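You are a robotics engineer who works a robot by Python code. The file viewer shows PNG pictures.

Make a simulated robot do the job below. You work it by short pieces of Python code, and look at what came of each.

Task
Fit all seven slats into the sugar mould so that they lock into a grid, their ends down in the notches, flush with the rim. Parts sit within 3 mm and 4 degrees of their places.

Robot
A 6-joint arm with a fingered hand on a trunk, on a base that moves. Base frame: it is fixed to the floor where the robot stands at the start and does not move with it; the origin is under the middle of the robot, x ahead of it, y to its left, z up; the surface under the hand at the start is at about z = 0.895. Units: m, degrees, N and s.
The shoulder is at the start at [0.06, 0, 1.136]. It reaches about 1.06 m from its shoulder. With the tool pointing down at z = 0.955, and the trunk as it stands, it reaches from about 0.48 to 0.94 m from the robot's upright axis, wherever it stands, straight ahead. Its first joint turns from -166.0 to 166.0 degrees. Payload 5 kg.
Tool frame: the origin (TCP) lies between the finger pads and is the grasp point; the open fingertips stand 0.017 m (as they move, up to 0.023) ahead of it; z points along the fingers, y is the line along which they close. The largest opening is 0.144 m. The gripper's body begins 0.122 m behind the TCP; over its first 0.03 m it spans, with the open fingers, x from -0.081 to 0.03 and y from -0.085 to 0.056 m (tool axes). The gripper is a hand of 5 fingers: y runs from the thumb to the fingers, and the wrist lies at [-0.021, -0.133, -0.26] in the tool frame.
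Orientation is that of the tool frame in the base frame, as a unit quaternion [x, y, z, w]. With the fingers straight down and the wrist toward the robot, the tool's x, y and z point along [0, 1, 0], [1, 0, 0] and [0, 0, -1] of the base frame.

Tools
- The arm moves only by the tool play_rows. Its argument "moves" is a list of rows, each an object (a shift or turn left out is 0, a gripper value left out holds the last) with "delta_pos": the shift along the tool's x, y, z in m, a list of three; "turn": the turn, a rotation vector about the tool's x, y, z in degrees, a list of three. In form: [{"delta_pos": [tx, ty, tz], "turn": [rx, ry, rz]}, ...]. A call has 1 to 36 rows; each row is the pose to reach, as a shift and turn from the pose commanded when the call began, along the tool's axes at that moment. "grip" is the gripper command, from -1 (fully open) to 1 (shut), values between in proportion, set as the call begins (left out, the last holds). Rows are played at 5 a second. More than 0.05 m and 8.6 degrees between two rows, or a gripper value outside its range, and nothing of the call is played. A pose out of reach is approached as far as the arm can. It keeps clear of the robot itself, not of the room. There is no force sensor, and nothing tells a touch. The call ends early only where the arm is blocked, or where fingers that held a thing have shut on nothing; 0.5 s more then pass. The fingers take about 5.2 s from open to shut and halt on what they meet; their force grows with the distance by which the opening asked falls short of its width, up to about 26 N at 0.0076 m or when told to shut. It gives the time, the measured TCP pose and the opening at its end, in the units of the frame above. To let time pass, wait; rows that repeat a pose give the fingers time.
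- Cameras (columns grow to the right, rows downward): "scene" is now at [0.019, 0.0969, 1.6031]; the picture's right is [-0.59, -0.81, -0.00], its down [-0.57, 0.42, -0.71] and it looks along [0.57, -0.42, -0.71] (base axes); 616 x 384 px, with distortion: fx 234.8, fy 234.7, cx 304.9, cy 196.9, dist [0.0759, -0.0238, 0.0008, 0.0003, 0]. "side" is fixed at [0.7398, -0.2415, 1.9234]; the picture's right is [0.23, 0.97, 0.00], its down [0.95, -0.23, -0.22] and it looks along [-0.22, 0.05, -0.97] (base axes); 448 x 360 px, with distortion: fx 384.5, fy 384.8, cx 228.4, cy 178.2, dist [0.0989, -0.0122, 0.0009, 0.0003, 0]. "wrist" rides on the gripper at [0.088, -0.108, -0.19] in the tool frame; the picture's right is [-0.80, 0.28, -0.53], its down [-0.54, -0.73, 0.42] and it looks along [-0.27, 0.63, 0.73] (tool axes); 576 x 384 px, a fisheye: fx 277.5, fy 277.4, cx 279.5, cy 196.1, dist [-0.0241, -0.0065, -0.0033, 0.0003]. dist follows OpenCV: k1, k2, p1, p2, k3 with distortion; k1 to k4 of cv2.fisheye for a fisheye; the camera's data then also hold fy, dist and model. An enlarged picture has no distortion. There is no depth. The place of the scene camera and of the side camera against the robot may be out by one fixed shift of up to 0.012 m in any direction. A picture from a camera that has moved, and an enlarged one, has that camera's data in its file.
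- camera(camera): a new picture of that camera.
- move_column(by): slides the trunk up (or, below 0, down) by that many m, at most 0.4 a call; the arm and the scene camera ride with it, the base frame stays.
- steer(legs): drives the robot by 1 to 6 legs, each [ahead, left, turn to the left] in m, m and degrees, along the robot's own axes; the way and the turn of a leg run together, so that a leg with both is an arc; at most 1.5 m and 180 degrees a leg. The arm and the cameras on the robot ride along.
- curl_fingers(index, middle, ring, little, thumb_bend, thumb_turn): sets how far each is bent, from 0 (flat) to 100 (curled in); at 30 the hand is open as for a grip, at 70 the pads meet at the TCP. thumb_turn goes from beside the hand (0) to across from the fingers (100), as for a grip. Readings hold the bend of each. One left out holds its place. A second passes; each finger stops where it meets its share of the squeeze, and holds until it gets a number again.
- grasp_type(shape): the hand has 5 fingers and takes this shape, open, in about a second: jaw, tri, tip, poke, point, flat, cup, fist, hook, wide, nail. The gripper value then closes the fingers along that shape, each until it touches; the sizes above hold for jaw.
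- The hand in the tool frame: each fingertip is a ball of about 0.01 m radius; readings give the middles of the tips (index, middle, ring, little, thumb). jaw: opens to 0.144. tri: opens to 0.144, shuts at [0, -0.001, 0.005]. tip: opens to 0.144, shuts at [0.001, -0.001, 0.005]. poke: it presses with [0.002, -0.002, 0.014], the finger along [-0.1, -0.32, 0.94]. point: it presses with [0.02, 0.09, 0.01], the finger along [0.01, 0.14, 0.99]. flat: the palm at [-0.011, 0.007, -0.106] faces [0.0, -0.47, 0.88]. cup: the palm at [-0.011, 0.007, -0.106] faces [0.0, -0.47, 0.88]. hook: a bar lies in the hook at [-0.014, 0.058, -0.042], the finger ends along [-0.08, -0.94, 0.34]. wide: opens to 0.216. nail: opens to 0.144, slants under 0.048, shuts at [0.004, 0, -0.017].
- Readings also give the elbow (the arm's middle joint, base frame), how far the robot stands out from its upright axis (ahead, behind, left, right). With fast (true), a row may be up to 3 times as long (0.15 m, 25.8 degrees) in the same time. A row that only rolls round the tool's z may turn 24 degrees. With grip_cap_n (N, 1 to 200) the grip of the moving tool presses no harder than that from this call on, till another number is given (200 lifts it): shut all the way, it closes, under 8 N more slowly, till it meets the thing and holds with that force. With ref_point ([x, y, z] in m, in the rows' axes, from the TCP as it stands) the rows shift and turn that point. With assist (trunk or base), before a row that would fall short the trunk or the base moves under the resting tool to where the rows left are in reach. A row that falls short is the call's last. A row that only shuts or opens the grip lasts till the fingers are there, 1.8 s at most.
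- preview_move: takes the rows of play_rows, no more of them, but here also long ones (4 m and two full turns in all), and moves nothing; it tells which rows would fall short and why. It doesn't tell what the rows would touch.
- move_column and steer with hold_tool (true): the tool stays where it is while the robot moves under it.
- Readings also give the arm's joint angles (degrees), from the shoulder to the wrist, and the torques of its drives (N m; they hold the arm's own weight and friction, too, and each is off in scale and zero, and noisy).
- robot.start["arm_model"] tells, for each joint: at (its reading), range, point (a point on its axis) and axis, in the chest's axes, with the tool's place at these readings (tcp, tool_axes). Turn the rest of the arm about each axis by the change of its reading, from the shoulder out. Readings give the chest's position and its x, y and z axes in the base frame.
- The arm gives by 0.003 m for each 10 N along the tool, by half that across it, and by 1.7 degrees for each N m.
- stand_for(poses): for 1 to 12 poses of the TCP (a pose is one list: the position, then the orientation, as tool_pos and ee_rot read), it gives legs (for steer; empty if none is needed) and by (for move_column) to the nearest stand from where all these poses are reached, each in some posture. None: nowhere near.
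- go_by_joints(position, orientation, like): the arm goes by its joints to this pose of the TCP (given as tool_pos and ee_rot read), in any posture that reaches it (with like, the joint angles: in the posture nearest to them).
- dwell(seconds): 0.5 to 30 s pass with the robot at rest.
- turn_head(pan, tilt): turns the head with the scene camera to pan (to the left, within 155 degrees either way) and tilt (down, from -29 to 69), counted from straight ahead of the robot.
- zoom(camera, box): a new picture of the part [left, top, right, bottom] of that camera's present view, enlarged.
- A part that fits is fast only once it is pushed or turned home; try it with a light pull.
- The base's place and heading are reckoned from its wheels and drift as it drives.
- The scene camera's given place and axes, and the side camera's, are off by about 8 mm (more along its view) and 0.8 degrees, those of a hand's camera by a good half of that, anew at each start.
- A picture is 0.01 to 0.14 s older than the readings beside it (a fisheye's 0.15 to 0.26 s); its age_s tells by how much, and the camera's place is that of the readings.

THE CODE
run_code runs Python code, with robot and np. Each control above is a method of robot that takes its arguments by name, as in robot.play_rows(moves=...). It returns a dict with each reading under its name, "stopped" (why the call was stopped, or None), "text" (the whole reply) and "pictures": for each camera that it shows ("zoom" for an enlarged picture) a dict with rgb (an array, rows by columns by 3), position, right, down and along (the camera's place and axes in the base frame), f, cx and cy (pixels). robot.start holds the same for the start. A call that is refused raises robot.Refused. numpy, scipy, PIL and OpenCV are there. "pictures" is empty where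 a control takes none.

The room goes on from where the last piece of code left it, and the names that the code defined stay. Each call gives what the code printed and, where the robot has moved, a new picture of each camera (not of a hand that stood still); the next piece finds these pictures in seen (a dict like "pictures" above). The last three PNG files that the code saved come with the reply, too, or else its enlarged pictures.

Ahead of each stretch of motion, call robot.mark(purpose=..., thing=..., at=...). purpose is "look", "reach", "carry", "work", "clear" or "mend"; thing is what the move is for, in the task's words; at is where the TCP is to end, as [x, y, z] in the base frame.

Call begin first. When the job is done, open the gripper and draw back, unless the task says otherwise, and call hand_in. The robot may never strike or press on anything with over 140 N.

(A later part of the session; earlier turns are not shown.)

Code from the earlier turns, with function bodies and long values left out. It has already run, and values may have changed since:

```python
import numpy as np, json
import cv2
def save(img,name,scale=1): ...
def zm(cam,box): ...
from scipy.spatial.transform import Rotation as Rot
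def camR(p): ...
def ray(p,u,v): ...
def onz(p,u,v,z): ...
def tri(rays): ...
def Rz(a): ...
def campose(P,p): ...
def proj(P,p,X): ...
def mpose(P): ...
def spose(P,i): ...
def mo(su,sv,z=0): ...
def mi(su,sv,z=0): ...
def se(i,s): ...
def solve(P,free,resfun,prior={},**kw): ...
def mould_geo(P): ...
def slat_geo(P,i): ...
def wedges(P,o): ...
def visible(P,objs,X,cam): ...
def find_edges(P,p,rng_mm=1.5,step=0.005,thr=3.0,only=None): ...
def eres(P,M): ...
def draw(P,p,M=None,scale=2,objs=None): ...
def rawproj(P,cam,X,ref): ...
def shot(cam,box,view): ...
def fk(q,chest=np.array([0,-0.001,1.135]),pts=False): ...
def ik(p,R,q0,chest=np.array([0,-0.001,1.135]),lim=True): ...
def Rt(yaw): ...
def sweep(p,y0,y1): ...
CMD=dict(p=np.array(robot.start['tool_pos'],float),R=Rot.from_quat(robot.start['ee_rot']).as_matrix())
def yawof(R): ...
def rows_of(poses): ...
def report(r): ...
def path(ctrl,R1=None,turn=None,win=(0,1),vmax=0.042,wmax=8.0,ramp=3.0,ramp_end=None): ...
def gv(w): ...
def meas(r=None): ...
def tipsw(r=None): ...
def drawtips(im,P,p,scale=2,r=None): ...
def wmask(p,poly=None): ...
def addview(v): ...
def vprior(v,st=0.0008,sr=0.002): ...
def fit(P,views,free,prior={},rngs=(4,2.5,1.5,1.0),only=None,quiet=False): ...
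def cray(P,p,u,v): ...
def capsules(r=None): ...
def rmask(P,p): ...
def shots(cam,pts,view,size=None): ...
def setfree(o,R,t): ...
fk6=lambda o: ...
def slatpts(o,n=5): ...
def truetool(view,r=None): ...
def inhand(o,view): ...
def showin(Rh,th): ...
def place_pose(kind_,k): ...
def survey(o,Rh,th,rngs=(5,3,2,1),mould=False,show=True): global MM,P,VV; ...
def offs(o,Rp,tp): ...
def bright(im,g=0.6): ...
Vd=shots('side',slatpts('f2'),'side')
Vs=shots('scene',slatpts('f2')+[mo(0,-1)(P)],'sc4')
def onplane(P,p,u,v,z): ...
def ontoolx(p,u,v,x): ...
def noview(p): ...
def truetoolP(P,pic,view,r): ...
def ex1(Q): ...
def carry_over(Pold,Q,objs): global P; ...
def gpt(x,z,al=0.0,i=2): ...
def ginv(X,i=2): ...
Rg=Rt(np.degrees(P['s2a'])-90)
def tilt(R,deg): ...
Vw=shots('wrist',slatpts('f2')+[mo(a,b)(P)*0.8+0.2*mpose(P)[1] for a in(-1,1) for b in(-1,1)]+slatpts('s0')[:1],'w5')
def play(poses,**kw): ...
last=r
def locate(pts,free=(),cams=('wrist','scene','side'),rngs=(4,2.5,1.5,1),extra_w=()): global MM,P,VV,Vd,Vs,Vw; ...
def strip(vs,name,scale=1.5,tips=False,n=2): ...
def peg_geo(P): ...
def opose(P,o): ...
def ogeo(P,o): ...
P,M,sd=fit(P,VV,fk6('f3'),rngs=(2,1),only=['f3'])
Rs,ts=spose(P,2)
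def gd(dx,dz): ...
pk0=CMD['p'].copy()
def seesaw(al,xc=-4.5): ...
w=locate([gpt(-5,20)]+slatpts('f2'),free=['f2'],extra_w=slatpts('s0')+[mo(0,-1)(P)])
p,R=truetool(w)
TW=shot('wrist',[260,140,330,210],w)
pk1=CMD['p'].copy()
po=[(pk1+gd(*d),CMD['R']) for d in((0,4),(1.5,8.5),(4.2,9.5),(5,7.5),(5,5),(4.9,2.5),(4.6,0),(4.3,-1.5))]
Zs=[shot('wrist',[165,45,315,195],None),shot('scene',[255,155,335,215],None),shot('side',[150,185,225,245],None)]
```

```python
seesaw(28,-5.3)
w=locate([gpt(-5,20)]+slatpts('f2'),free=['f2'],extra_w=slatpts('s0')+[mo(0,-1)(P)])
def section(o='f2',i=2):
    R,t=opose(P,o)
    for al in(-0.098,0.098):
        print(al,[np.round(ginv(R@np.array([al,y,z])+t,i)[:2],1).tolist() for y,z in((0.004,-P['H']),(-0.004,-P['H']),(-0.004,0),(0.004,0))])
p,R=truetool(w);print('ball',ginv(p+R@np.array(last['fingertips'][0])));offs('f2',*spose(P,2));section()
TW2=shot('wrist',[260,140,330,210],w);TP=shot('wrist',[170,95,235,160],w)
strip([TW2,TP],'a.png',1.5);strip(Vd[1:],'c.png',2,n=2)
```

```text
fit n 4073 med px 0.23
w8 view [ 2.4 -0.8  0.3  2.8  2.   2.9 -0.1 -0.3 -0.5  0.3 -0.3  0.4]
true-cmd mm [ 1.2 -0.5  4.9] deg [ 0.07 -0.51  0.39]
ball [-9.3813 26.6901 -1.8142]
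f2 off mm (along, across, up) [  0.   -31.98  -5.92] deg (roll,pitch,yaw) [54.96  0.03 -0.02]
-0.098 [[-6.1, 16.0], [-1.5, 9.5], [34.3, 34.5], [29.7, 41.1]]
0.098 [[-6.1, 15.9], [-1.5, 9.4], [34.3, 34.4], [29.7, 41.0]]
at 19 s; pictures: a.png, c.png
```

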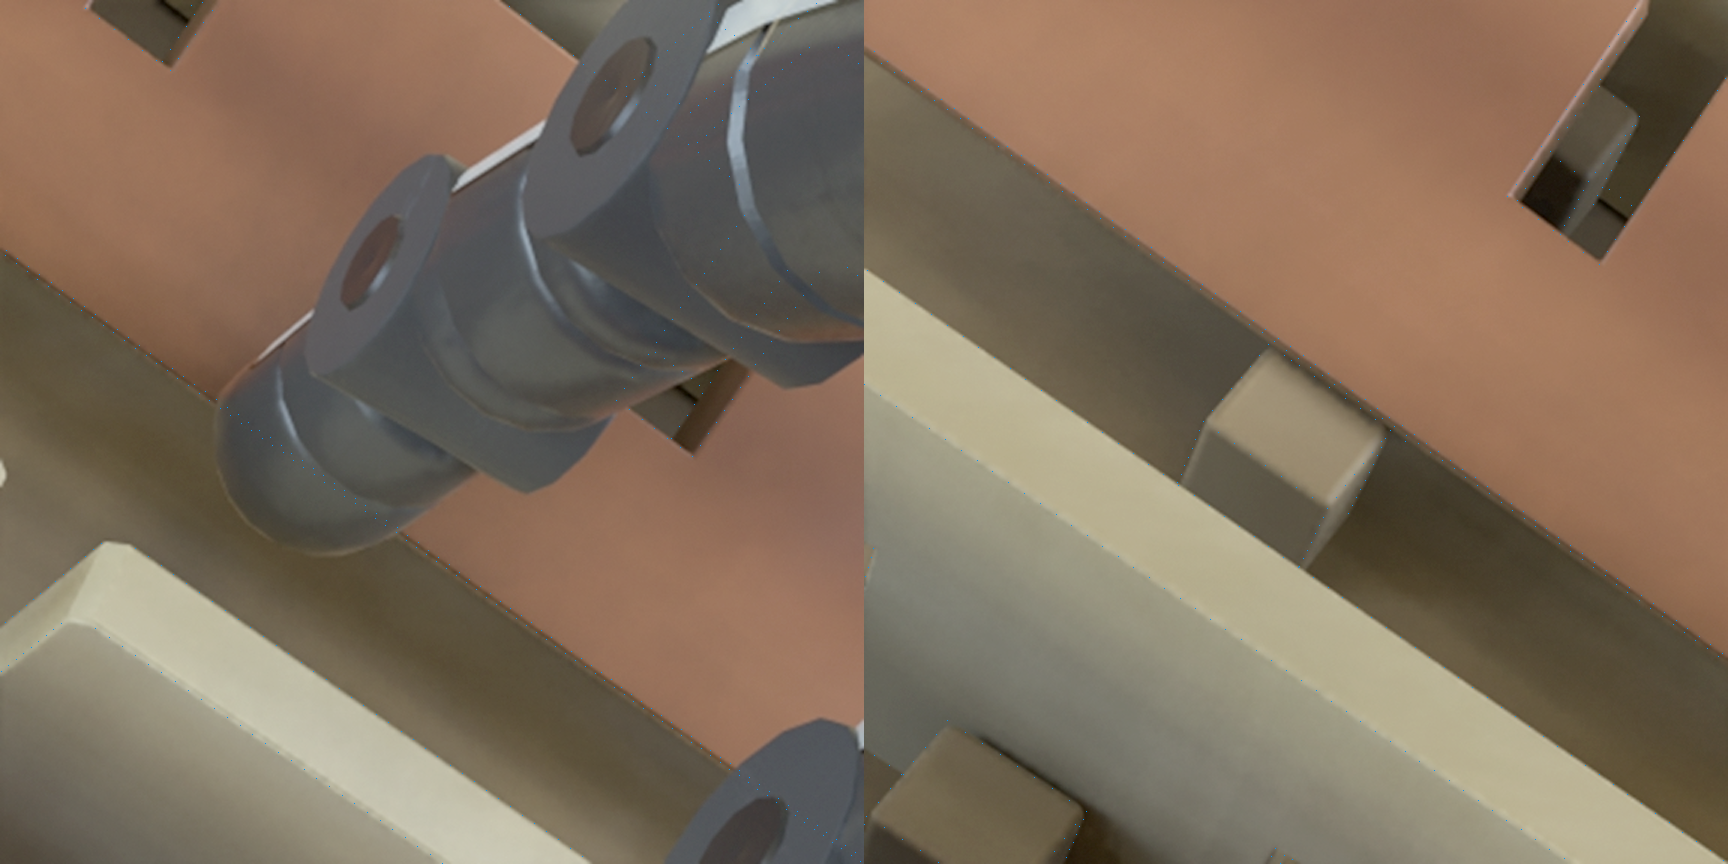

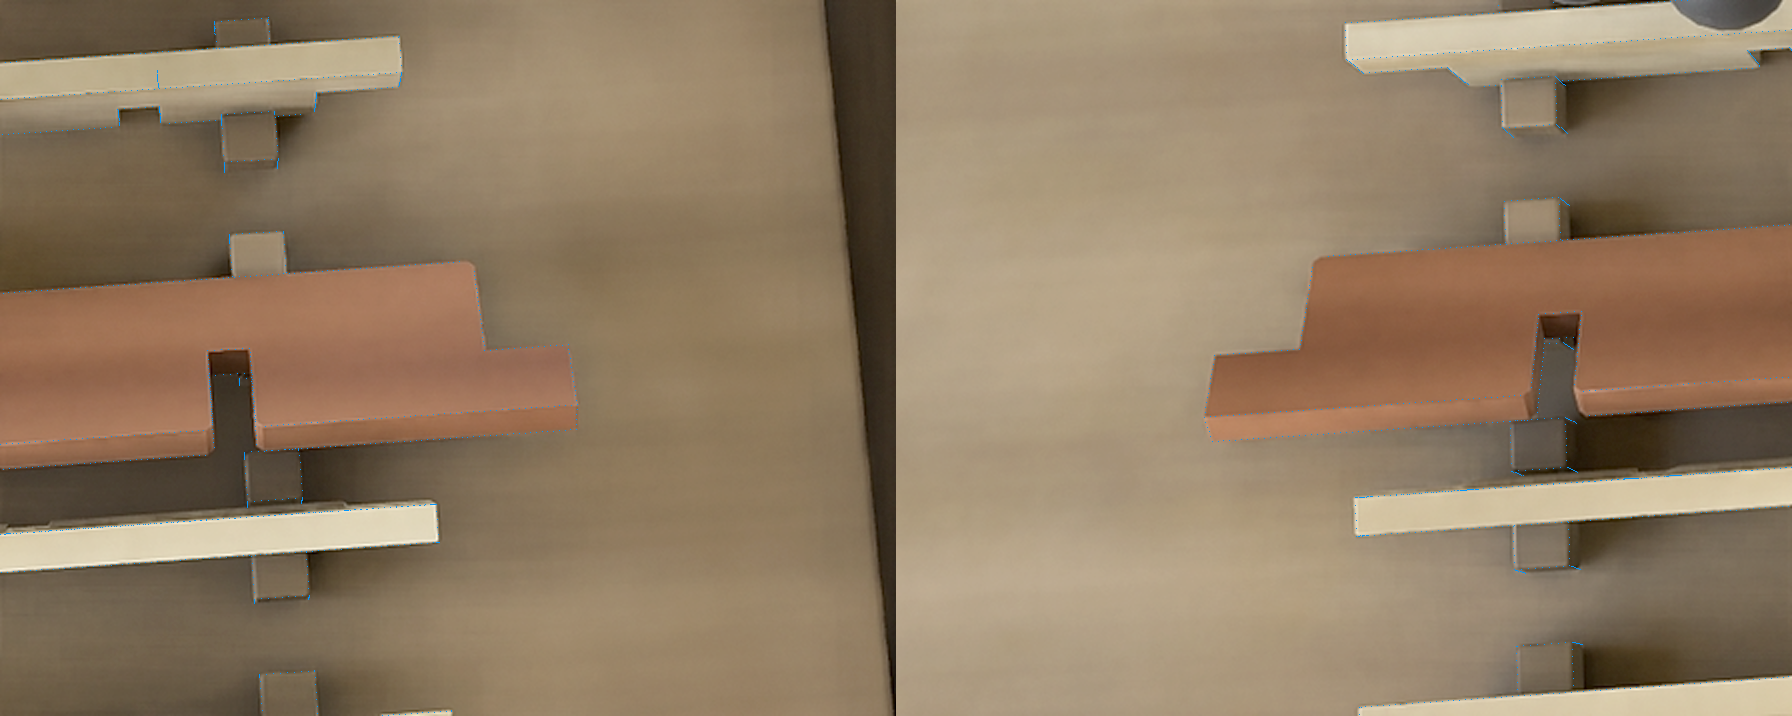

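```python
po=[(pk1+gd(*d),CMD['R']) for d in((2.0,-0.8),(0,-1.0),(-1.2,-2.0),(-1.2,-3.3),(-1.0,-4.6))]
r=play(po)
def findalpha(views,xs=(-5.3,)):
    best=None
    for al in range(0,86,3):
        seesaw(al,-6.1 if al<40 else -5.3) if al<76 else setfree('f2',Rs@Rot.from_rotvec([np.radians(90-al),0,0]).as_matrix(),gpt(-1.2+43.7*np.cos(np.radians(al)),44))
        M=[m for p in views for m in find_edges(P,p,1.0,only=['f2'])]
        sc=sum(m['w'].sum() for m in M)
        if best is None or sc>best[0]: best=(sc,al,opose(P,'f2'))
    setfree('f2',*best[2]);print('alpha',best[:2])
findalpha(shots('scene',slatpts('f2')[:1],None)+shots('side',slatpts('f2')[:2],None))
w=locate([gpt(-5,20)]+slatpts('f2'),free=['f2'],extra_w=slatpts('s0')+[mo(0,-1)(P)],rngs=(3,2,1))
p,R=truetool(w);print('ball',ginv(p+R@np.array(last['fingertips'][0])));offs('f2',*spose(P,2));section()
strip(Vw,'a.png',1.5);strip(Vd,'c.png',2,n=2)
```

```text
t 20.3 stopped None pos [0.4976, -0.2997, 0.9375] err mm [-0.8  0.1  1. ] rot err [0.15 0.06 0.05] w 0.1494
 tips [[0.0192, 0.0888, -0.0005], [-0.0138, -0.0102, -0.082], [-0.034, -0.0144, -0.0844], [-0.0525, -0.0154, -0.0944], [0.006, -0.0751, 0.0042]] bend [28.0, 100.0, 98.0, 99.0, 35.0, 96.0]
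 q [42.3, 14.8, 0.0, 118.9, 31.4, 29.7, -72.7] tau [0.02, -22.35, -0.19, -15.26, 0.53, -0.35, -0.07]
alpha (np.float64(176.41845442632655), 0)
fit n 4033 med px 0.28
w9 view [ 0.3  0.1 -0.8  0.5 -0.5  1.8 -0.2 -0.3 -0.6  0.3 -0.1  0.5]
true-cmd mm [-1.3 -0.1  1.8] deg [0.06 0.11 0.11]
ball [-14.288   21.1757  -1.3514]
f2 off mm (along, across, up) [  0.04 -39.68 -25.58] deg (roll,pitch,yaw) [89.74  0.16  0.04]
-0.098 [[-3.8, 22.0], [-3.8, 14.0], [39.9, 14.2], [39.9, 22.2]]
0.098 [[-4.2, 21.8], [-4.2, 13.8], [39.5, 14.0], [39.4, 22.0]]
at 20 s; pictures: scene, wrist, side, a.png, c.png
```

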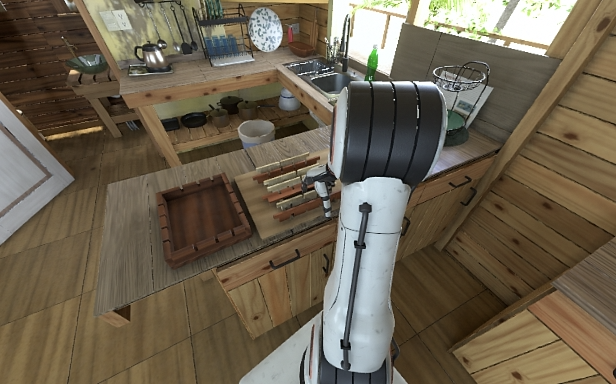

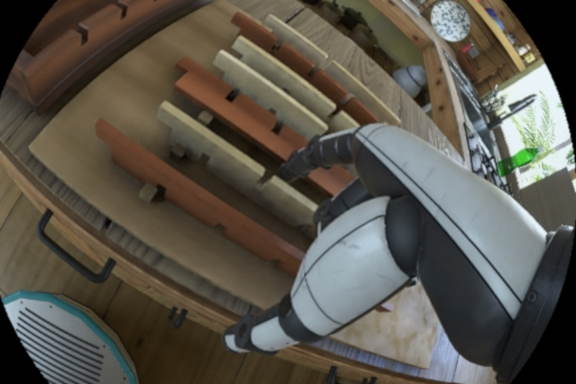

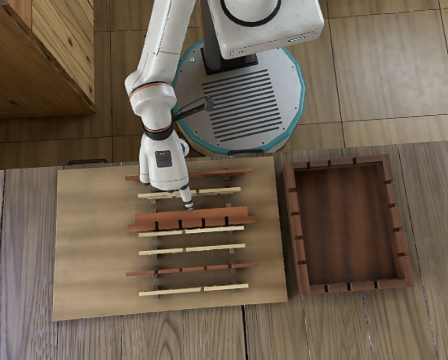

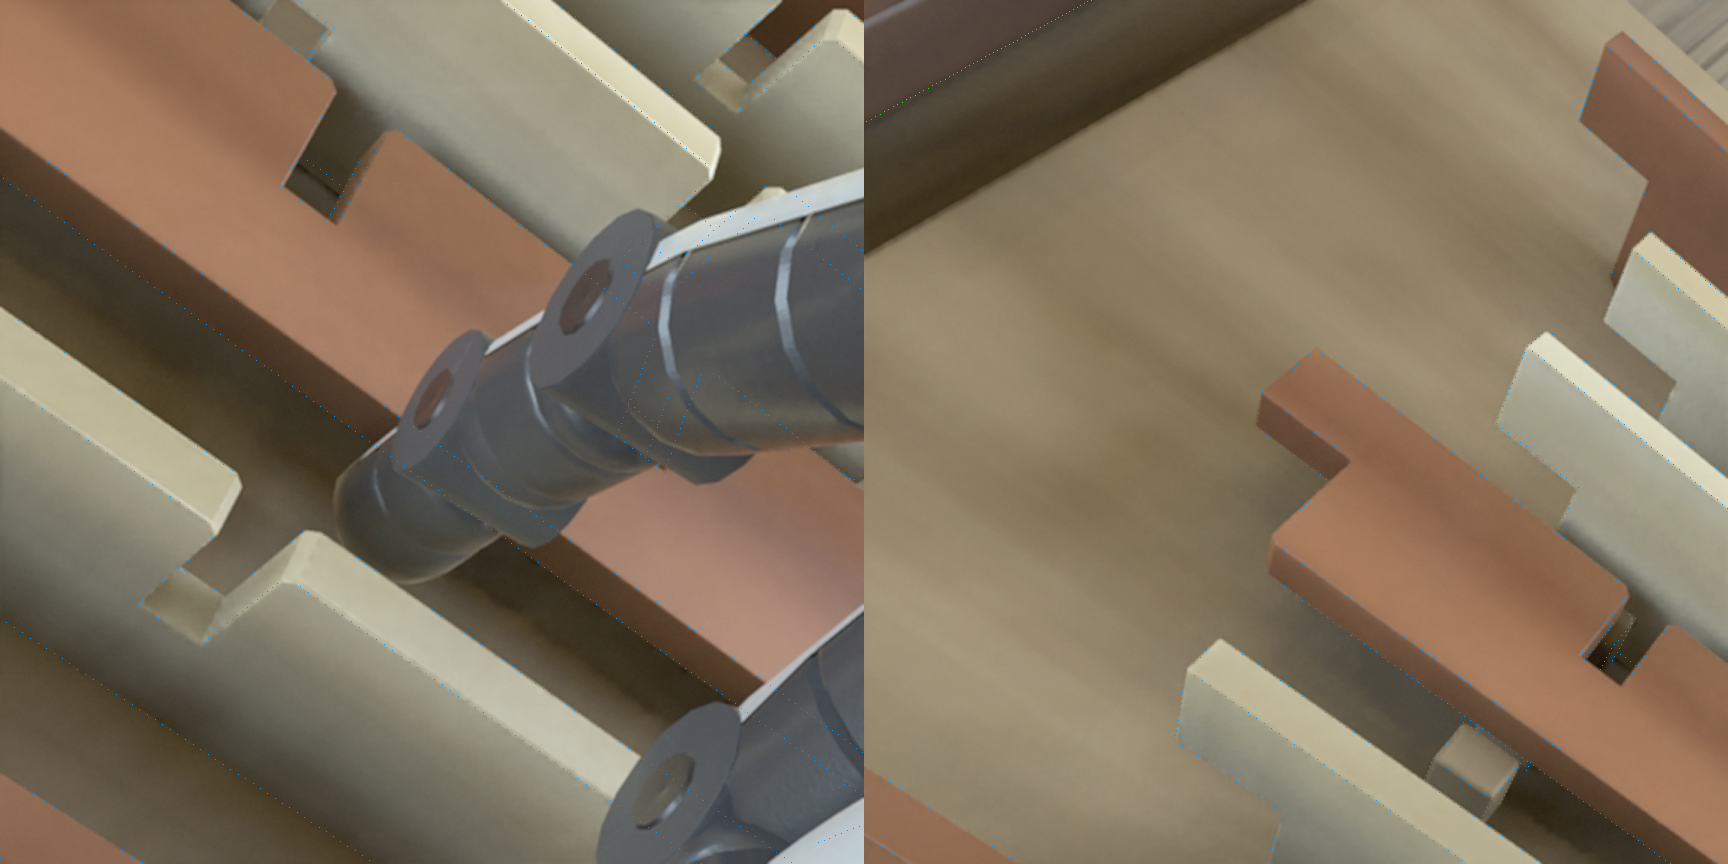

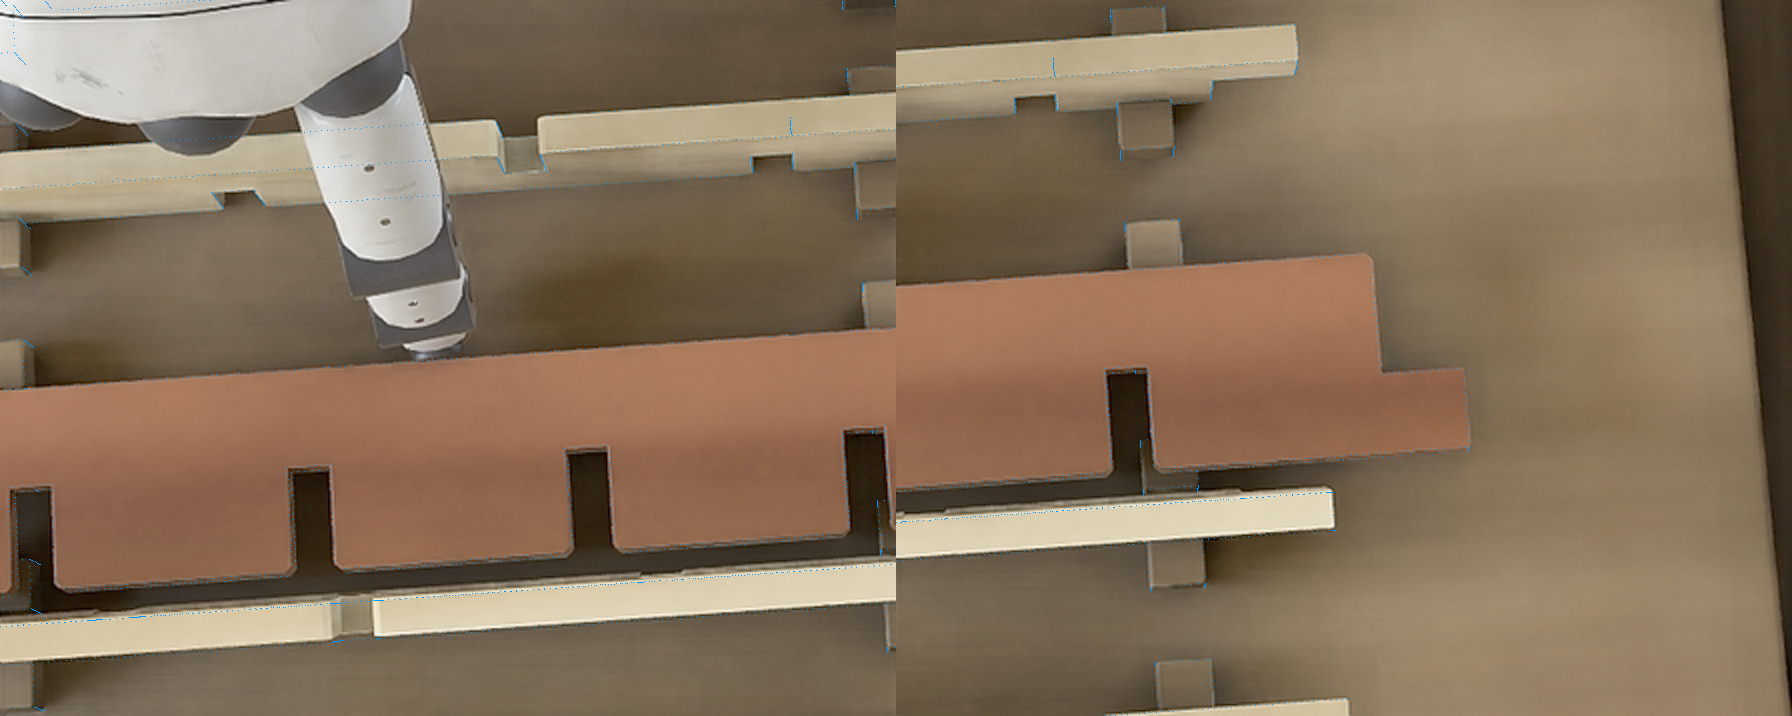

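```python
Rth=tilt(Rg,-2);tipT=np.array([0.006,-0.0751,0.0042])
tgt=gpt(-11.3,36)-Rth@tipT
robot.mark(purpose='mend',thing='fallen long slat: tip it upright into its groove',at=(gpt(-13,12)-Rth@tipT).tolist())
p0=CMD['p'].copy();hi=tgt+[0,0,0.036]
po=path([p0+[0,0,0.03],p0+[0,0,0.058],hi+[-0.02,0,0.012],hi],Rth,win=(0.2,1),vmax=0.025,ramp=2)
tipI=np.array(last['fingertips'][0])
clear=[(np.round(ginv(p_+R_@tipI)[:2]),np.round(ginv(p_+R_@tipT)[:2])) for p_,R_ in po]
ok=all((a[1]>58 or a[0]<-9) and (b[1]>58 or b[0]<-120) for a,b in clear);print(clear,ok)
if ok:
    r=play(po)
    r=robot.curl_fingers(index=95);last=r
    tipT=np.array(last['fingertips'][4]);tgt=gpt(-11.3,36)-Rth@tipT
    r=play(path([tgt],vmax=0.015,ramp=2))
    w=locate([gpt(-5,25)]+slatpts('f2'),free=['f2'],extra_w=slatpts('s0')[:1]+slatpts('s5')+[mo(0,-1)(P)],rngs=(3,2,1))
    p,R=truetool(w);print('ball',ginv(p+R@np.array(last['fingertips'][4])));section()
    def drawball(p_,X,scale=2,rad=0.01):
        im=draw(P,p_,scale=scale);Rc,c=campose(P,p_)
        for x in np.atleast_2d(X):
            uv=proj(P,p_,x)[0];cv2.circle(im,tuple(int(a) for a in np.round((uv+.5)*scale)),int(rad*p_['f']*scale/((x-c)@Rc[2])),(255,0,255),1)
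        return bright(im,0.7)
    X=p+R@np.array(last['fingertips'][4])
    save(drawball(Vw[0],X),'a.png');save(drawball(Vs[0],X),'b.png')
```

```text
[(array([-13.,  26.]), array([-176.,   41.])), (array([-13.,  43.]), array([-176.,   59.])), (array([-12.,  67.]), array([-175.,   82.])), (array([11., 77.]), array([-153.,   89.])), (array([34., 82.]), array([-129.,   90.])), (array([58., 85.]), array([-106.,   89.])), (array([82., 87.]), array([-82.,  87.])), (array([106.,  89.]), array([-58.,  85.])), (array([130.,  89.]), array([-34.,  80.])), (array([147.,  85.]), array([-17.,  75.])), (array([152.,  82.]), array([-11.,  72.]))] True
t 22.9 stopped None pos [0.6644, -0.3125, 0.9854] err mm [ 1.2  1.  -0.1] rot err [ 0.11  0.28 -0.09] w 0.1494
 tips [[0.0192, 0.0888, -0.0005], [-0.0138, -0.0102, -0.082], [-0.034, -0.0144, -0.0844], [-0.0525, -0.0154, -0.0944], [0.006, -0.0751, 0.0042]] bend [28.0, 100.0, 98.0, 99.0, 35.0, 96.0]
 q [33.8, 26.0, 0.0, 97.6, 30.2, 28.7, -61.2] tau [-0.05, -29.23, -0.43, -17.11, 0.74, -0.9, -0.07]
t 25.6 stopped None pos [0.6656, -0.3135, 0.9496] err mm [ 2.4 -0.   0.1] rot err [ 0.09 -0.04 -0.25] w 0.0502
 tips [[0.0059, -0.0116, -0.012], [-0.0138, -0.0102, -0.082], [-0.034, -0.0144, -0.0844], [-0.0525, -0.0154, -0.0944], [0.006, -0.0751, 0.0042]] bend [77.0, 100.0, 98.0, 99.0, 35.0, 98.0]
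 q [33.9, 28.8, 0.0, 98.9, 38.2, 24.8, -67.6] tau [-0.4, -28.91, 0.48, -15.31, 0.03, -0.26, -0.38]
fit n 2954 med px 0.24
w10 view [ 1.5  1.2 -0.8  1.6  2.4  1.2 -0.   0.  -0.8 -0.  -0.4  0.3]
true-cmd mm [ 0.7 -1.1  0.6] deg [ 0.15  0.12 -0.19]
ball [-10.3851  36.7802  -0.6884]
-0.098 [[-3.9, 21.9], [-3.9, 13.9], [39.8, 13.9], [39.8, 21.9]]
0.098 [[-4.2, 22.1], [-4.3, 14.1], [39.4, 14.0], [39.4, 22.0]]
at 26 s; pictures: scene, wrist, side, a.png, b.png
```

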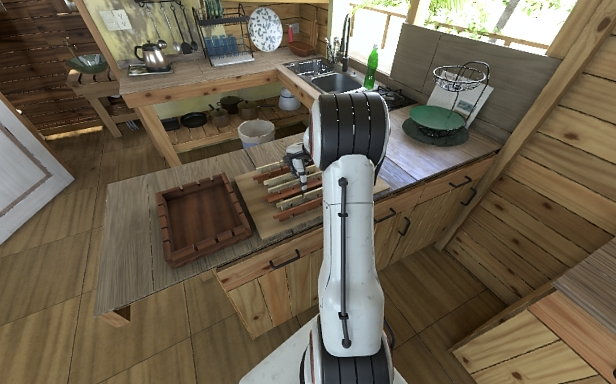

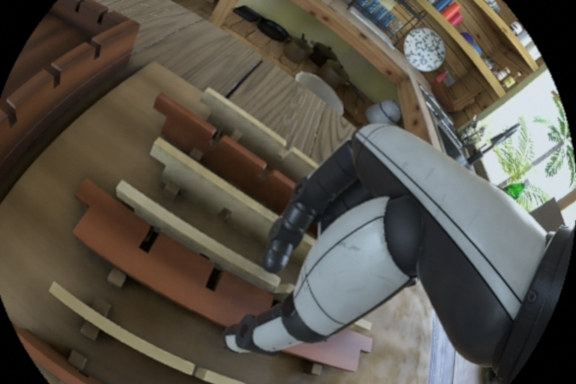

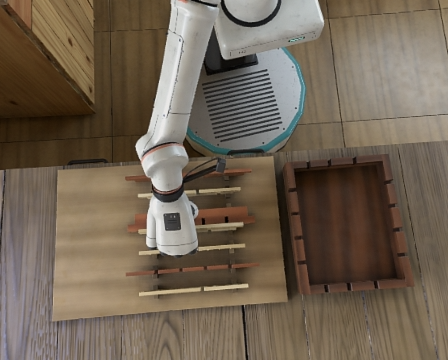

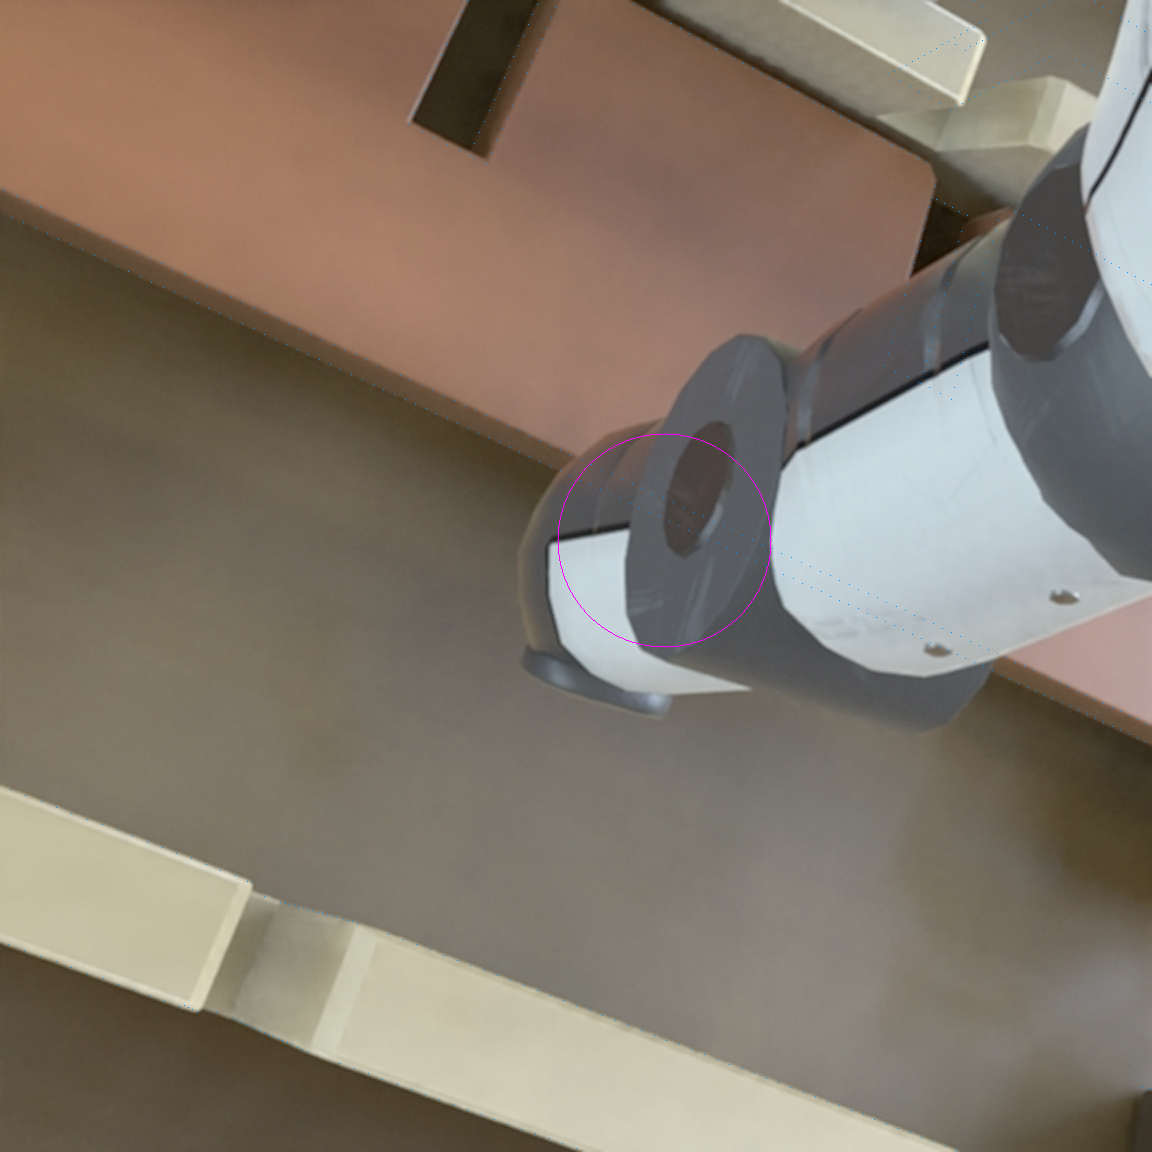

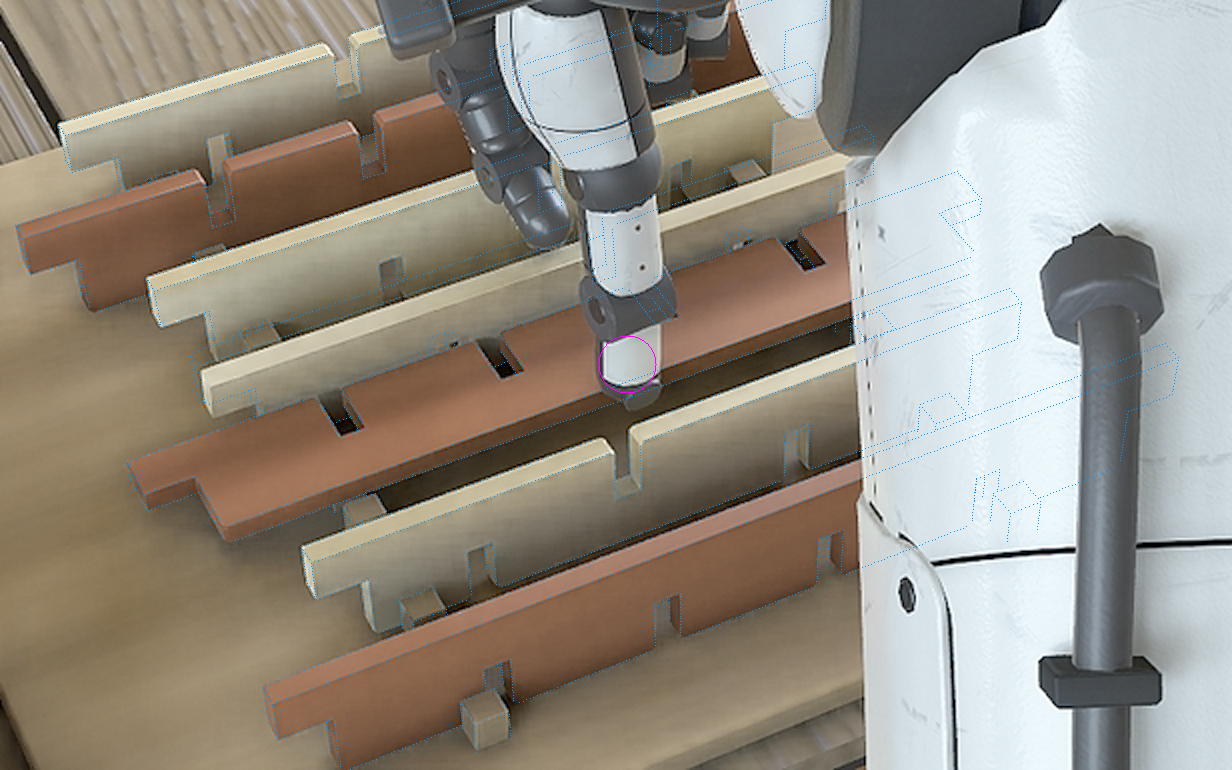

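```python
X,e=tri([cray(P,Vw[0],643/2-.25,560/2-.25),cray(P,Vs[0],631/2-.25,372/2-.25)]);print('thumb cap',ginv(X),e)
r=robot.curl_fingers(index=100);last=r;report(r)
Rs3,ts3=spose(P,3);setfree('f3',Rs3@Rot.from_rotvec([-0.12,0,0]).as_matrix(),ts3+Rs3[:,1]*0.005)
w=locate([gpt(-5,25)]+slatpts('f2'),free=['f2','f3'],extra_w=slatpts('s0')[:1]+slatpts('s5')+[mo(0,-1)(P)],rngs=(3,2,1))
p,R=truetool(w);print('ball',ginv(p+R@np.array(last['fingertips'][4])),'index',ginv(p+R@np.array(last['fingertips'][0])));section();section('f3',3);offs('f3',Rs3,ts3)
save(drawball(Vw[0],X,rad=0.0115),'a.png');save(drawball(Vs[0],X,rad=0.0115),'b.png')
```

```text
thumb cap [-12.0333  33.9214  -1.0284] [np.float64(0.0003578536182647152), np.float64(0.0003578536182644517)]
t 26.6 stopped None pos [0.6619, -0.3122, 0.9493] err mm [-1.3  1.3 -0.2] rot err [ 0.17  0.03 -0.08] w 0.0434
 tips [[0.0056, -0.0216, -0.0207], [-0.0138, -0.0102, -0.082], [-0.034, -0.0144, -0.0844], [-0.0525, -0.0154, -0.0944], [0.006, -0.0751, 0.0042]] bend [81.0, 100.0, 98.0, 99.0, 35.0, 99.0]
 q [34.0, 28.8, 0.0, 99.1, 38.3, 24.9, -67.9] tau [-0.04, -29.47, -0.02, -17.31, 0.56, -0.5, -0.19]
fit n 3001 med px 0.34
w11 view [ 0.5 -0.8  0.1  1.1 -0.8  0.6 -0.8 -0.4 -0.1 -0.2 -0.7  0.8]
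true-cmd mm [-0.7  0.9  0.4] deg [ 0.11  0.08 -0.11]
ball [-12.165   36.5088   0.8998] index [40.4768 63.1726  0.3515]
-0.098 [[-3.9, 22.3], [-3.9, 14.3], [39.7, 14.1], [39.8, 22.1]]
0.098 [[-4.5, 22.7], [-4.5, 14.7], [39.1, 14.5], [39.2, 22.5]]
-0.098 [[-3.7, 0.7], [4.2, 2.1], [-3.5, 45.1], [-11.4, 43.7]]
0.098 [[-3.8, 0.0], [4.1, 1.4], [-3.6, 44.4], [-11.5, 43.0]]
f3 off mm (along, across, up) [0.43 7.47 0.36] deg (roll,pitch,yaw) [-10.11   0.19   0.05]
at 27 s; pictures: scene, wrist, side, a.png, b.png
```

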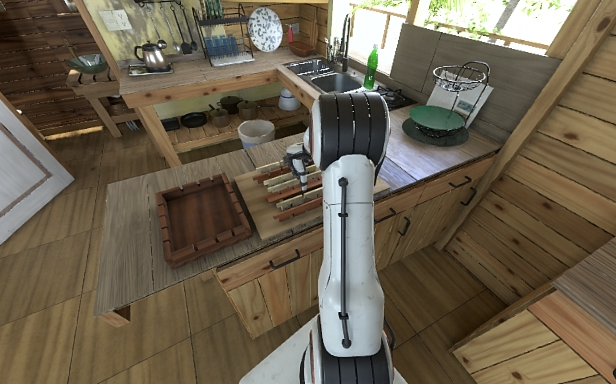

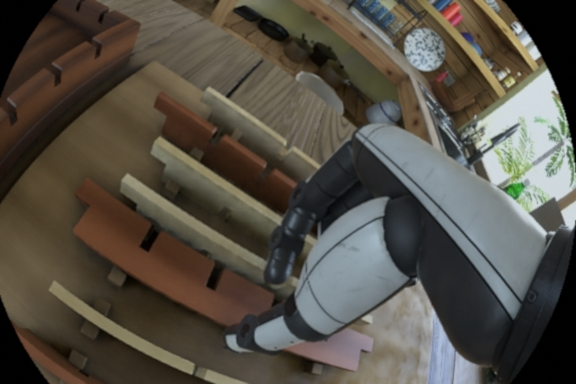

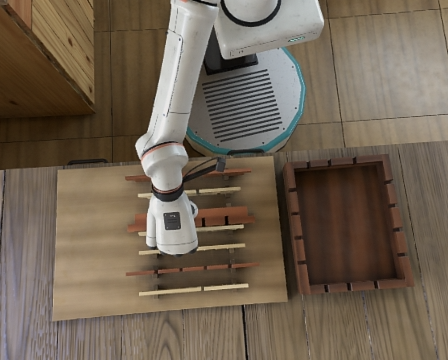

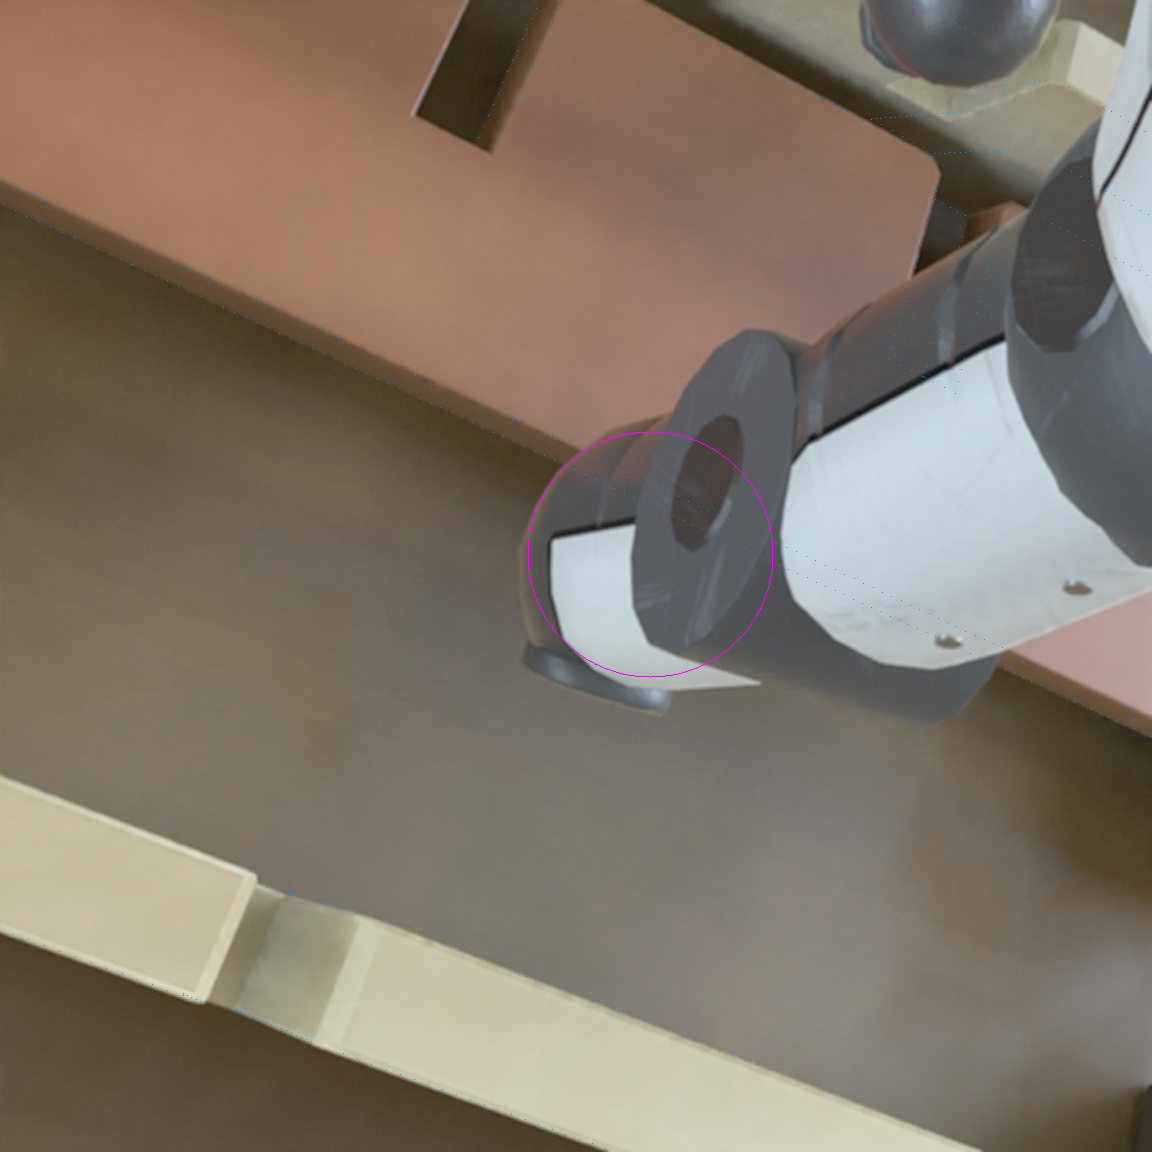

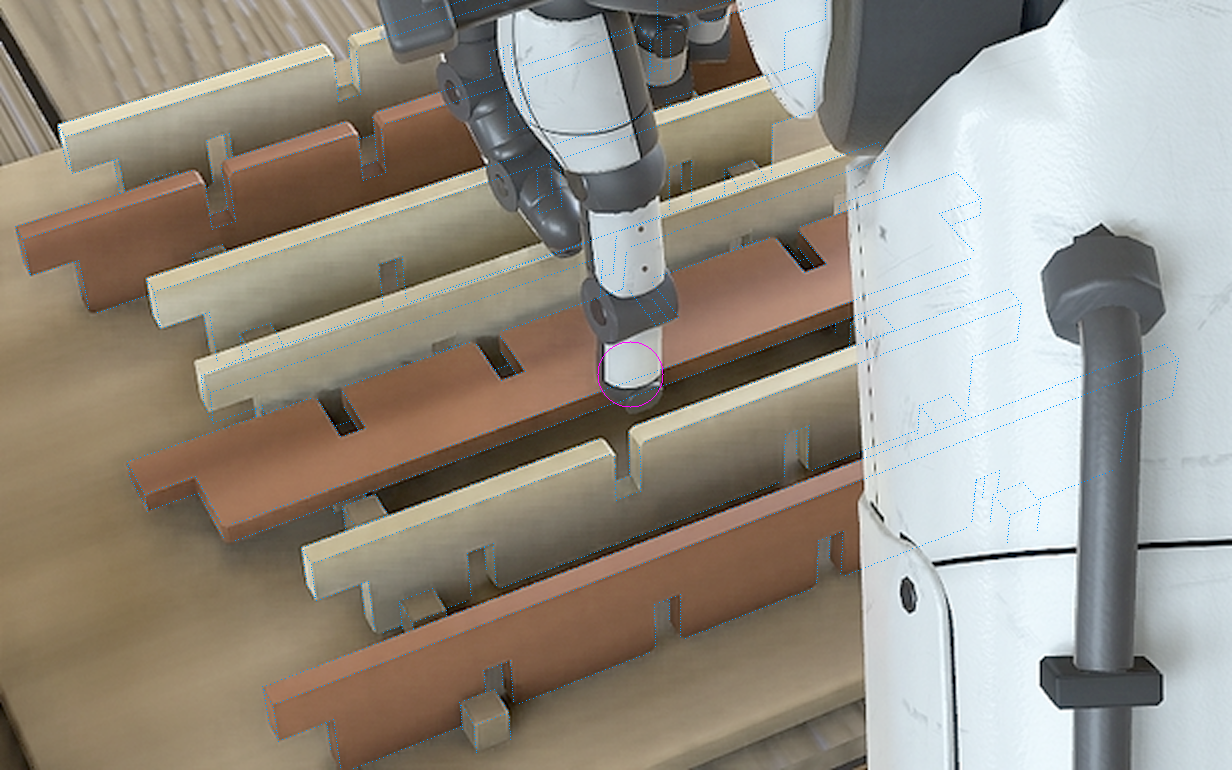

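```python
Rth5=tilt(Rg,-5)
thumb0=CMD['p']+CMD['R']@tipT
hi=thumb0+[0,0,0.022]-Rth5@tipT
r=play(path([hi],Rth5,vmax=0.012,ramp=1.5))
r=robot.curl_fingers(index=0);last=r;report(r)
ft=np.array(last['fingertips']);low=[np.round(ginv(gpt(-13,12)+Rth5@(ft[k]-ft[4]))) for k in range(5)];print(low)
if low[0][1]>58:
    r=play(path([thumb0+gd(0,1.0)-Rth5@tipT],vmax=0.01,ramp=1.5))
    setfree('f3',Rs3,ts3)
    w=locate([gpt(-5,25)]+slatpts('f2'),free=['f2','f3'],extra_w=slatpts('s0')[:1]+slatpts('s5')+[mo(0,-1)(P)],rngs=(3,2,1))
    p,R=truetool(w);X=p+R@np.array(last['fingertips'][4]);print('ball',ginv(X),'index',ginv(p+R@np.array(last['fingertips'][0])));section();offs('f3',Rs3,ts3)
    save(drawball(Vw[0],X),'a.png');save(drawball(Vs[0],X),'b.png')
```

```text
t 28.0 stopped None pos [0.6611, -0.3135, 0.9747] err mm [-1.7 -0.1 -0.7] rot err [-0.1   0.37 -0.18] w 0.0434
 tips [[0.0056, -0.0216, -0.0207], [-0.0138, -0.0102, -0.082], [-0.034, -0.0144, -0.0844], [-0.0525, -0.0154, -0.0944], [0.006, -0.0751, 0.0042]] bend [81.0, 100.0, 98.0, 99.0, 35.0, 99.0]
 q [34.6, 25.6, 0.0, 101.0, 43.1, 24.8, -72.7] tau [-0.52, -29.8, -0.58, -16.53, 0.63, -0.4, -0.13]
t 29.3 stopped None pos [0.661, -0.3131, 0.9748] err mm [-1.8  0.3 -0.6] rot err [-0.1   0.37 -0.18] w 0.0785
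 tips [[0.0116, 0.0187, 0.0046], [-0.0138, -0.0102, -0.082], [-0.034, -0.0144, -0.0844], [-0.0525, -0.0154, -0.0944], [0.0072, -0.0747, 0.0045]] bend [67.0, 100.0, 98.0, 99.0, 35.0, 98.0]
 q [34.6, 25.6, 0.0, 101.0, 43.1, 24.8, -72.5] tau [0.12, -28.87, -0.55, -17.58, 0.69, -0.55, -0.04]
[array([80., 20.,  4.]), array([ 44., 104., -21.]), array([ 39., 106., -41.]), array([ 37., 116., -60.]), array([-13.,  12.,   0.])]
at 29 s; pictures: scene, wrist, side
```

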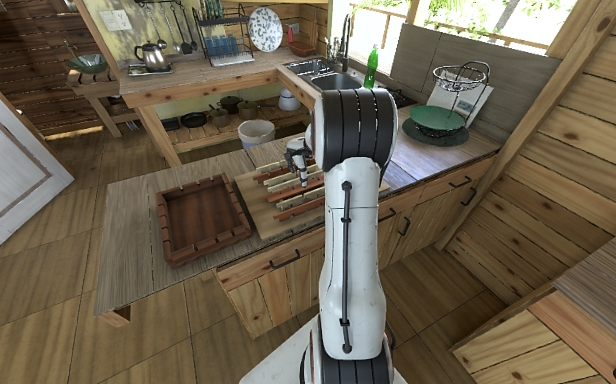

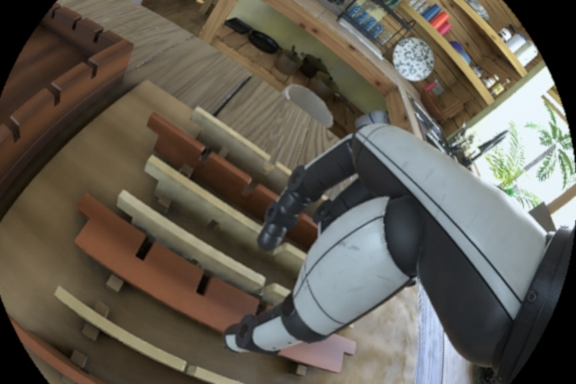

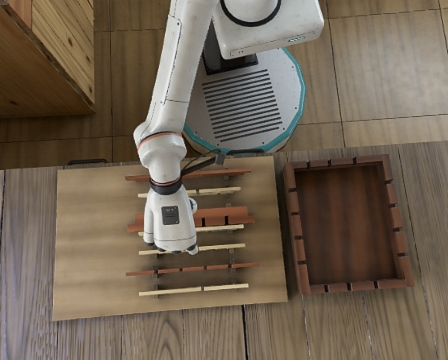

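```python
r=robot.dwell(seconds=3.5);last=r;report(r)
ft=np.array(last['fingertips']);low=[np.round(ginv(gpt(-13,12)+Rth5@(ft[k]-ft[4]))) for k in range(5)];print(low)
if low[0][1]>50:
    r=play(path([thumb0+gd(0.7,1.0)-Rth5@tipT],vmax=0.01,ramp=1.5))
    setfree('f3',Rs3,ts3)
    w=locate([gpt(-5,25)]+slatpts('f2'),free=['f2','f3'],extra_w=slatpts('s0')[:1]+slatpts('s5')+[mo(0,-1)(P)],rngs=(3,2,1))
    p,R=truetool(w);X=p+R@np.array(last['fingertips'][4]);print('ball',ginv(X),'index',ginv(p+R@np.array(last['fingertips'][0])));section();offs('f3',Rs3,ts3)
    save(drawball(Vw[0],X),'a.png');save(drawball(Vs[0],X),'b.png')
```

```text
t 32.8 stopped None pos [0.661, -0.3131, 0.9749] err mm [-1.8  0.3 -0.5] rot err [-0.1   0.37 -0.18] w 0.2001
 tips [[0.0169, 0.1361, -0.0353], [-0.0138, -0.0102, -0.082], [-0.034, -0.0144, -0.0844], [-0.0525, -0.0154, -0.0944], [0.0057, -0.0748, 0.0039]] bend [0.0, 100.0, 98.0, 99.0, 36.0, 96.0]
 q [34.6, 25.6, 0.0, 101.0, 43.1, 24.8, -72.6] tau [-0.45, -28.85, -0.26, -17.1, 0.58, -0.57, -0.08]
[array([194.,  69.,  11.]), array([ 44., 103., -19.]), array([ 39., 105., -40.]), array([ 38., 115., -58.]), array([-13.,  12.,   0.])]
t 33.8 stopped None pos [0.6636, -0.3131, 0.9537] err mm [ 0.2  0.4 -0.7] rot err [-0.1   0.37 -0.18] w 0.2002
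 tips [[0.0169, 0.1361, -0.0353], [-0.0138, -0.0102, -0.082], [-0.034, -0.0144, -0.0844], [-0.0525, -0.0154, -0.0944], [0.0057, -0.0748, 0.0039]] bend [0.0, 100.0, 98.0, 99.0, 36.0, 96.0]
 q [34.5, 27.6, 0.0, 101.4, 48.4, 23.0, -77.3] tau [-0.1, -30.29, 0.5, -16.32, 0.8, -0.46, -0.17]
fit n 3251 med px 0.3
w12 view [ 2.2 -0.6 -0.5 -0.2 -0.3  1.4 -0.7 -0.4 -0.1 -0.1 -0.7  0.7]
true-cmd mm [ 0.5 -1.   1.2] deg [-0.17  0.39 -0.13]
ball [-9.6892 38.9414 -1.0943] index [197.3645  95.0603   9.8739]
-0.098 [[-3.9, 22.4], [-4.0, 14.4], [39.7, 14.2], [39.8, 22.2]]
0.098 [[-4.5, 22.7], [-4.5, 14.7], [39.2, 14.5], [39.2, 22.5]]
f3 off mm (along, across, up) [-0.16 -0.4   0.53] deg (roll,pitch,yaw) [ 0.13 -0.16  0.18]
at 34 s; pictures: scene, wrist, side, a.png, b.png
```

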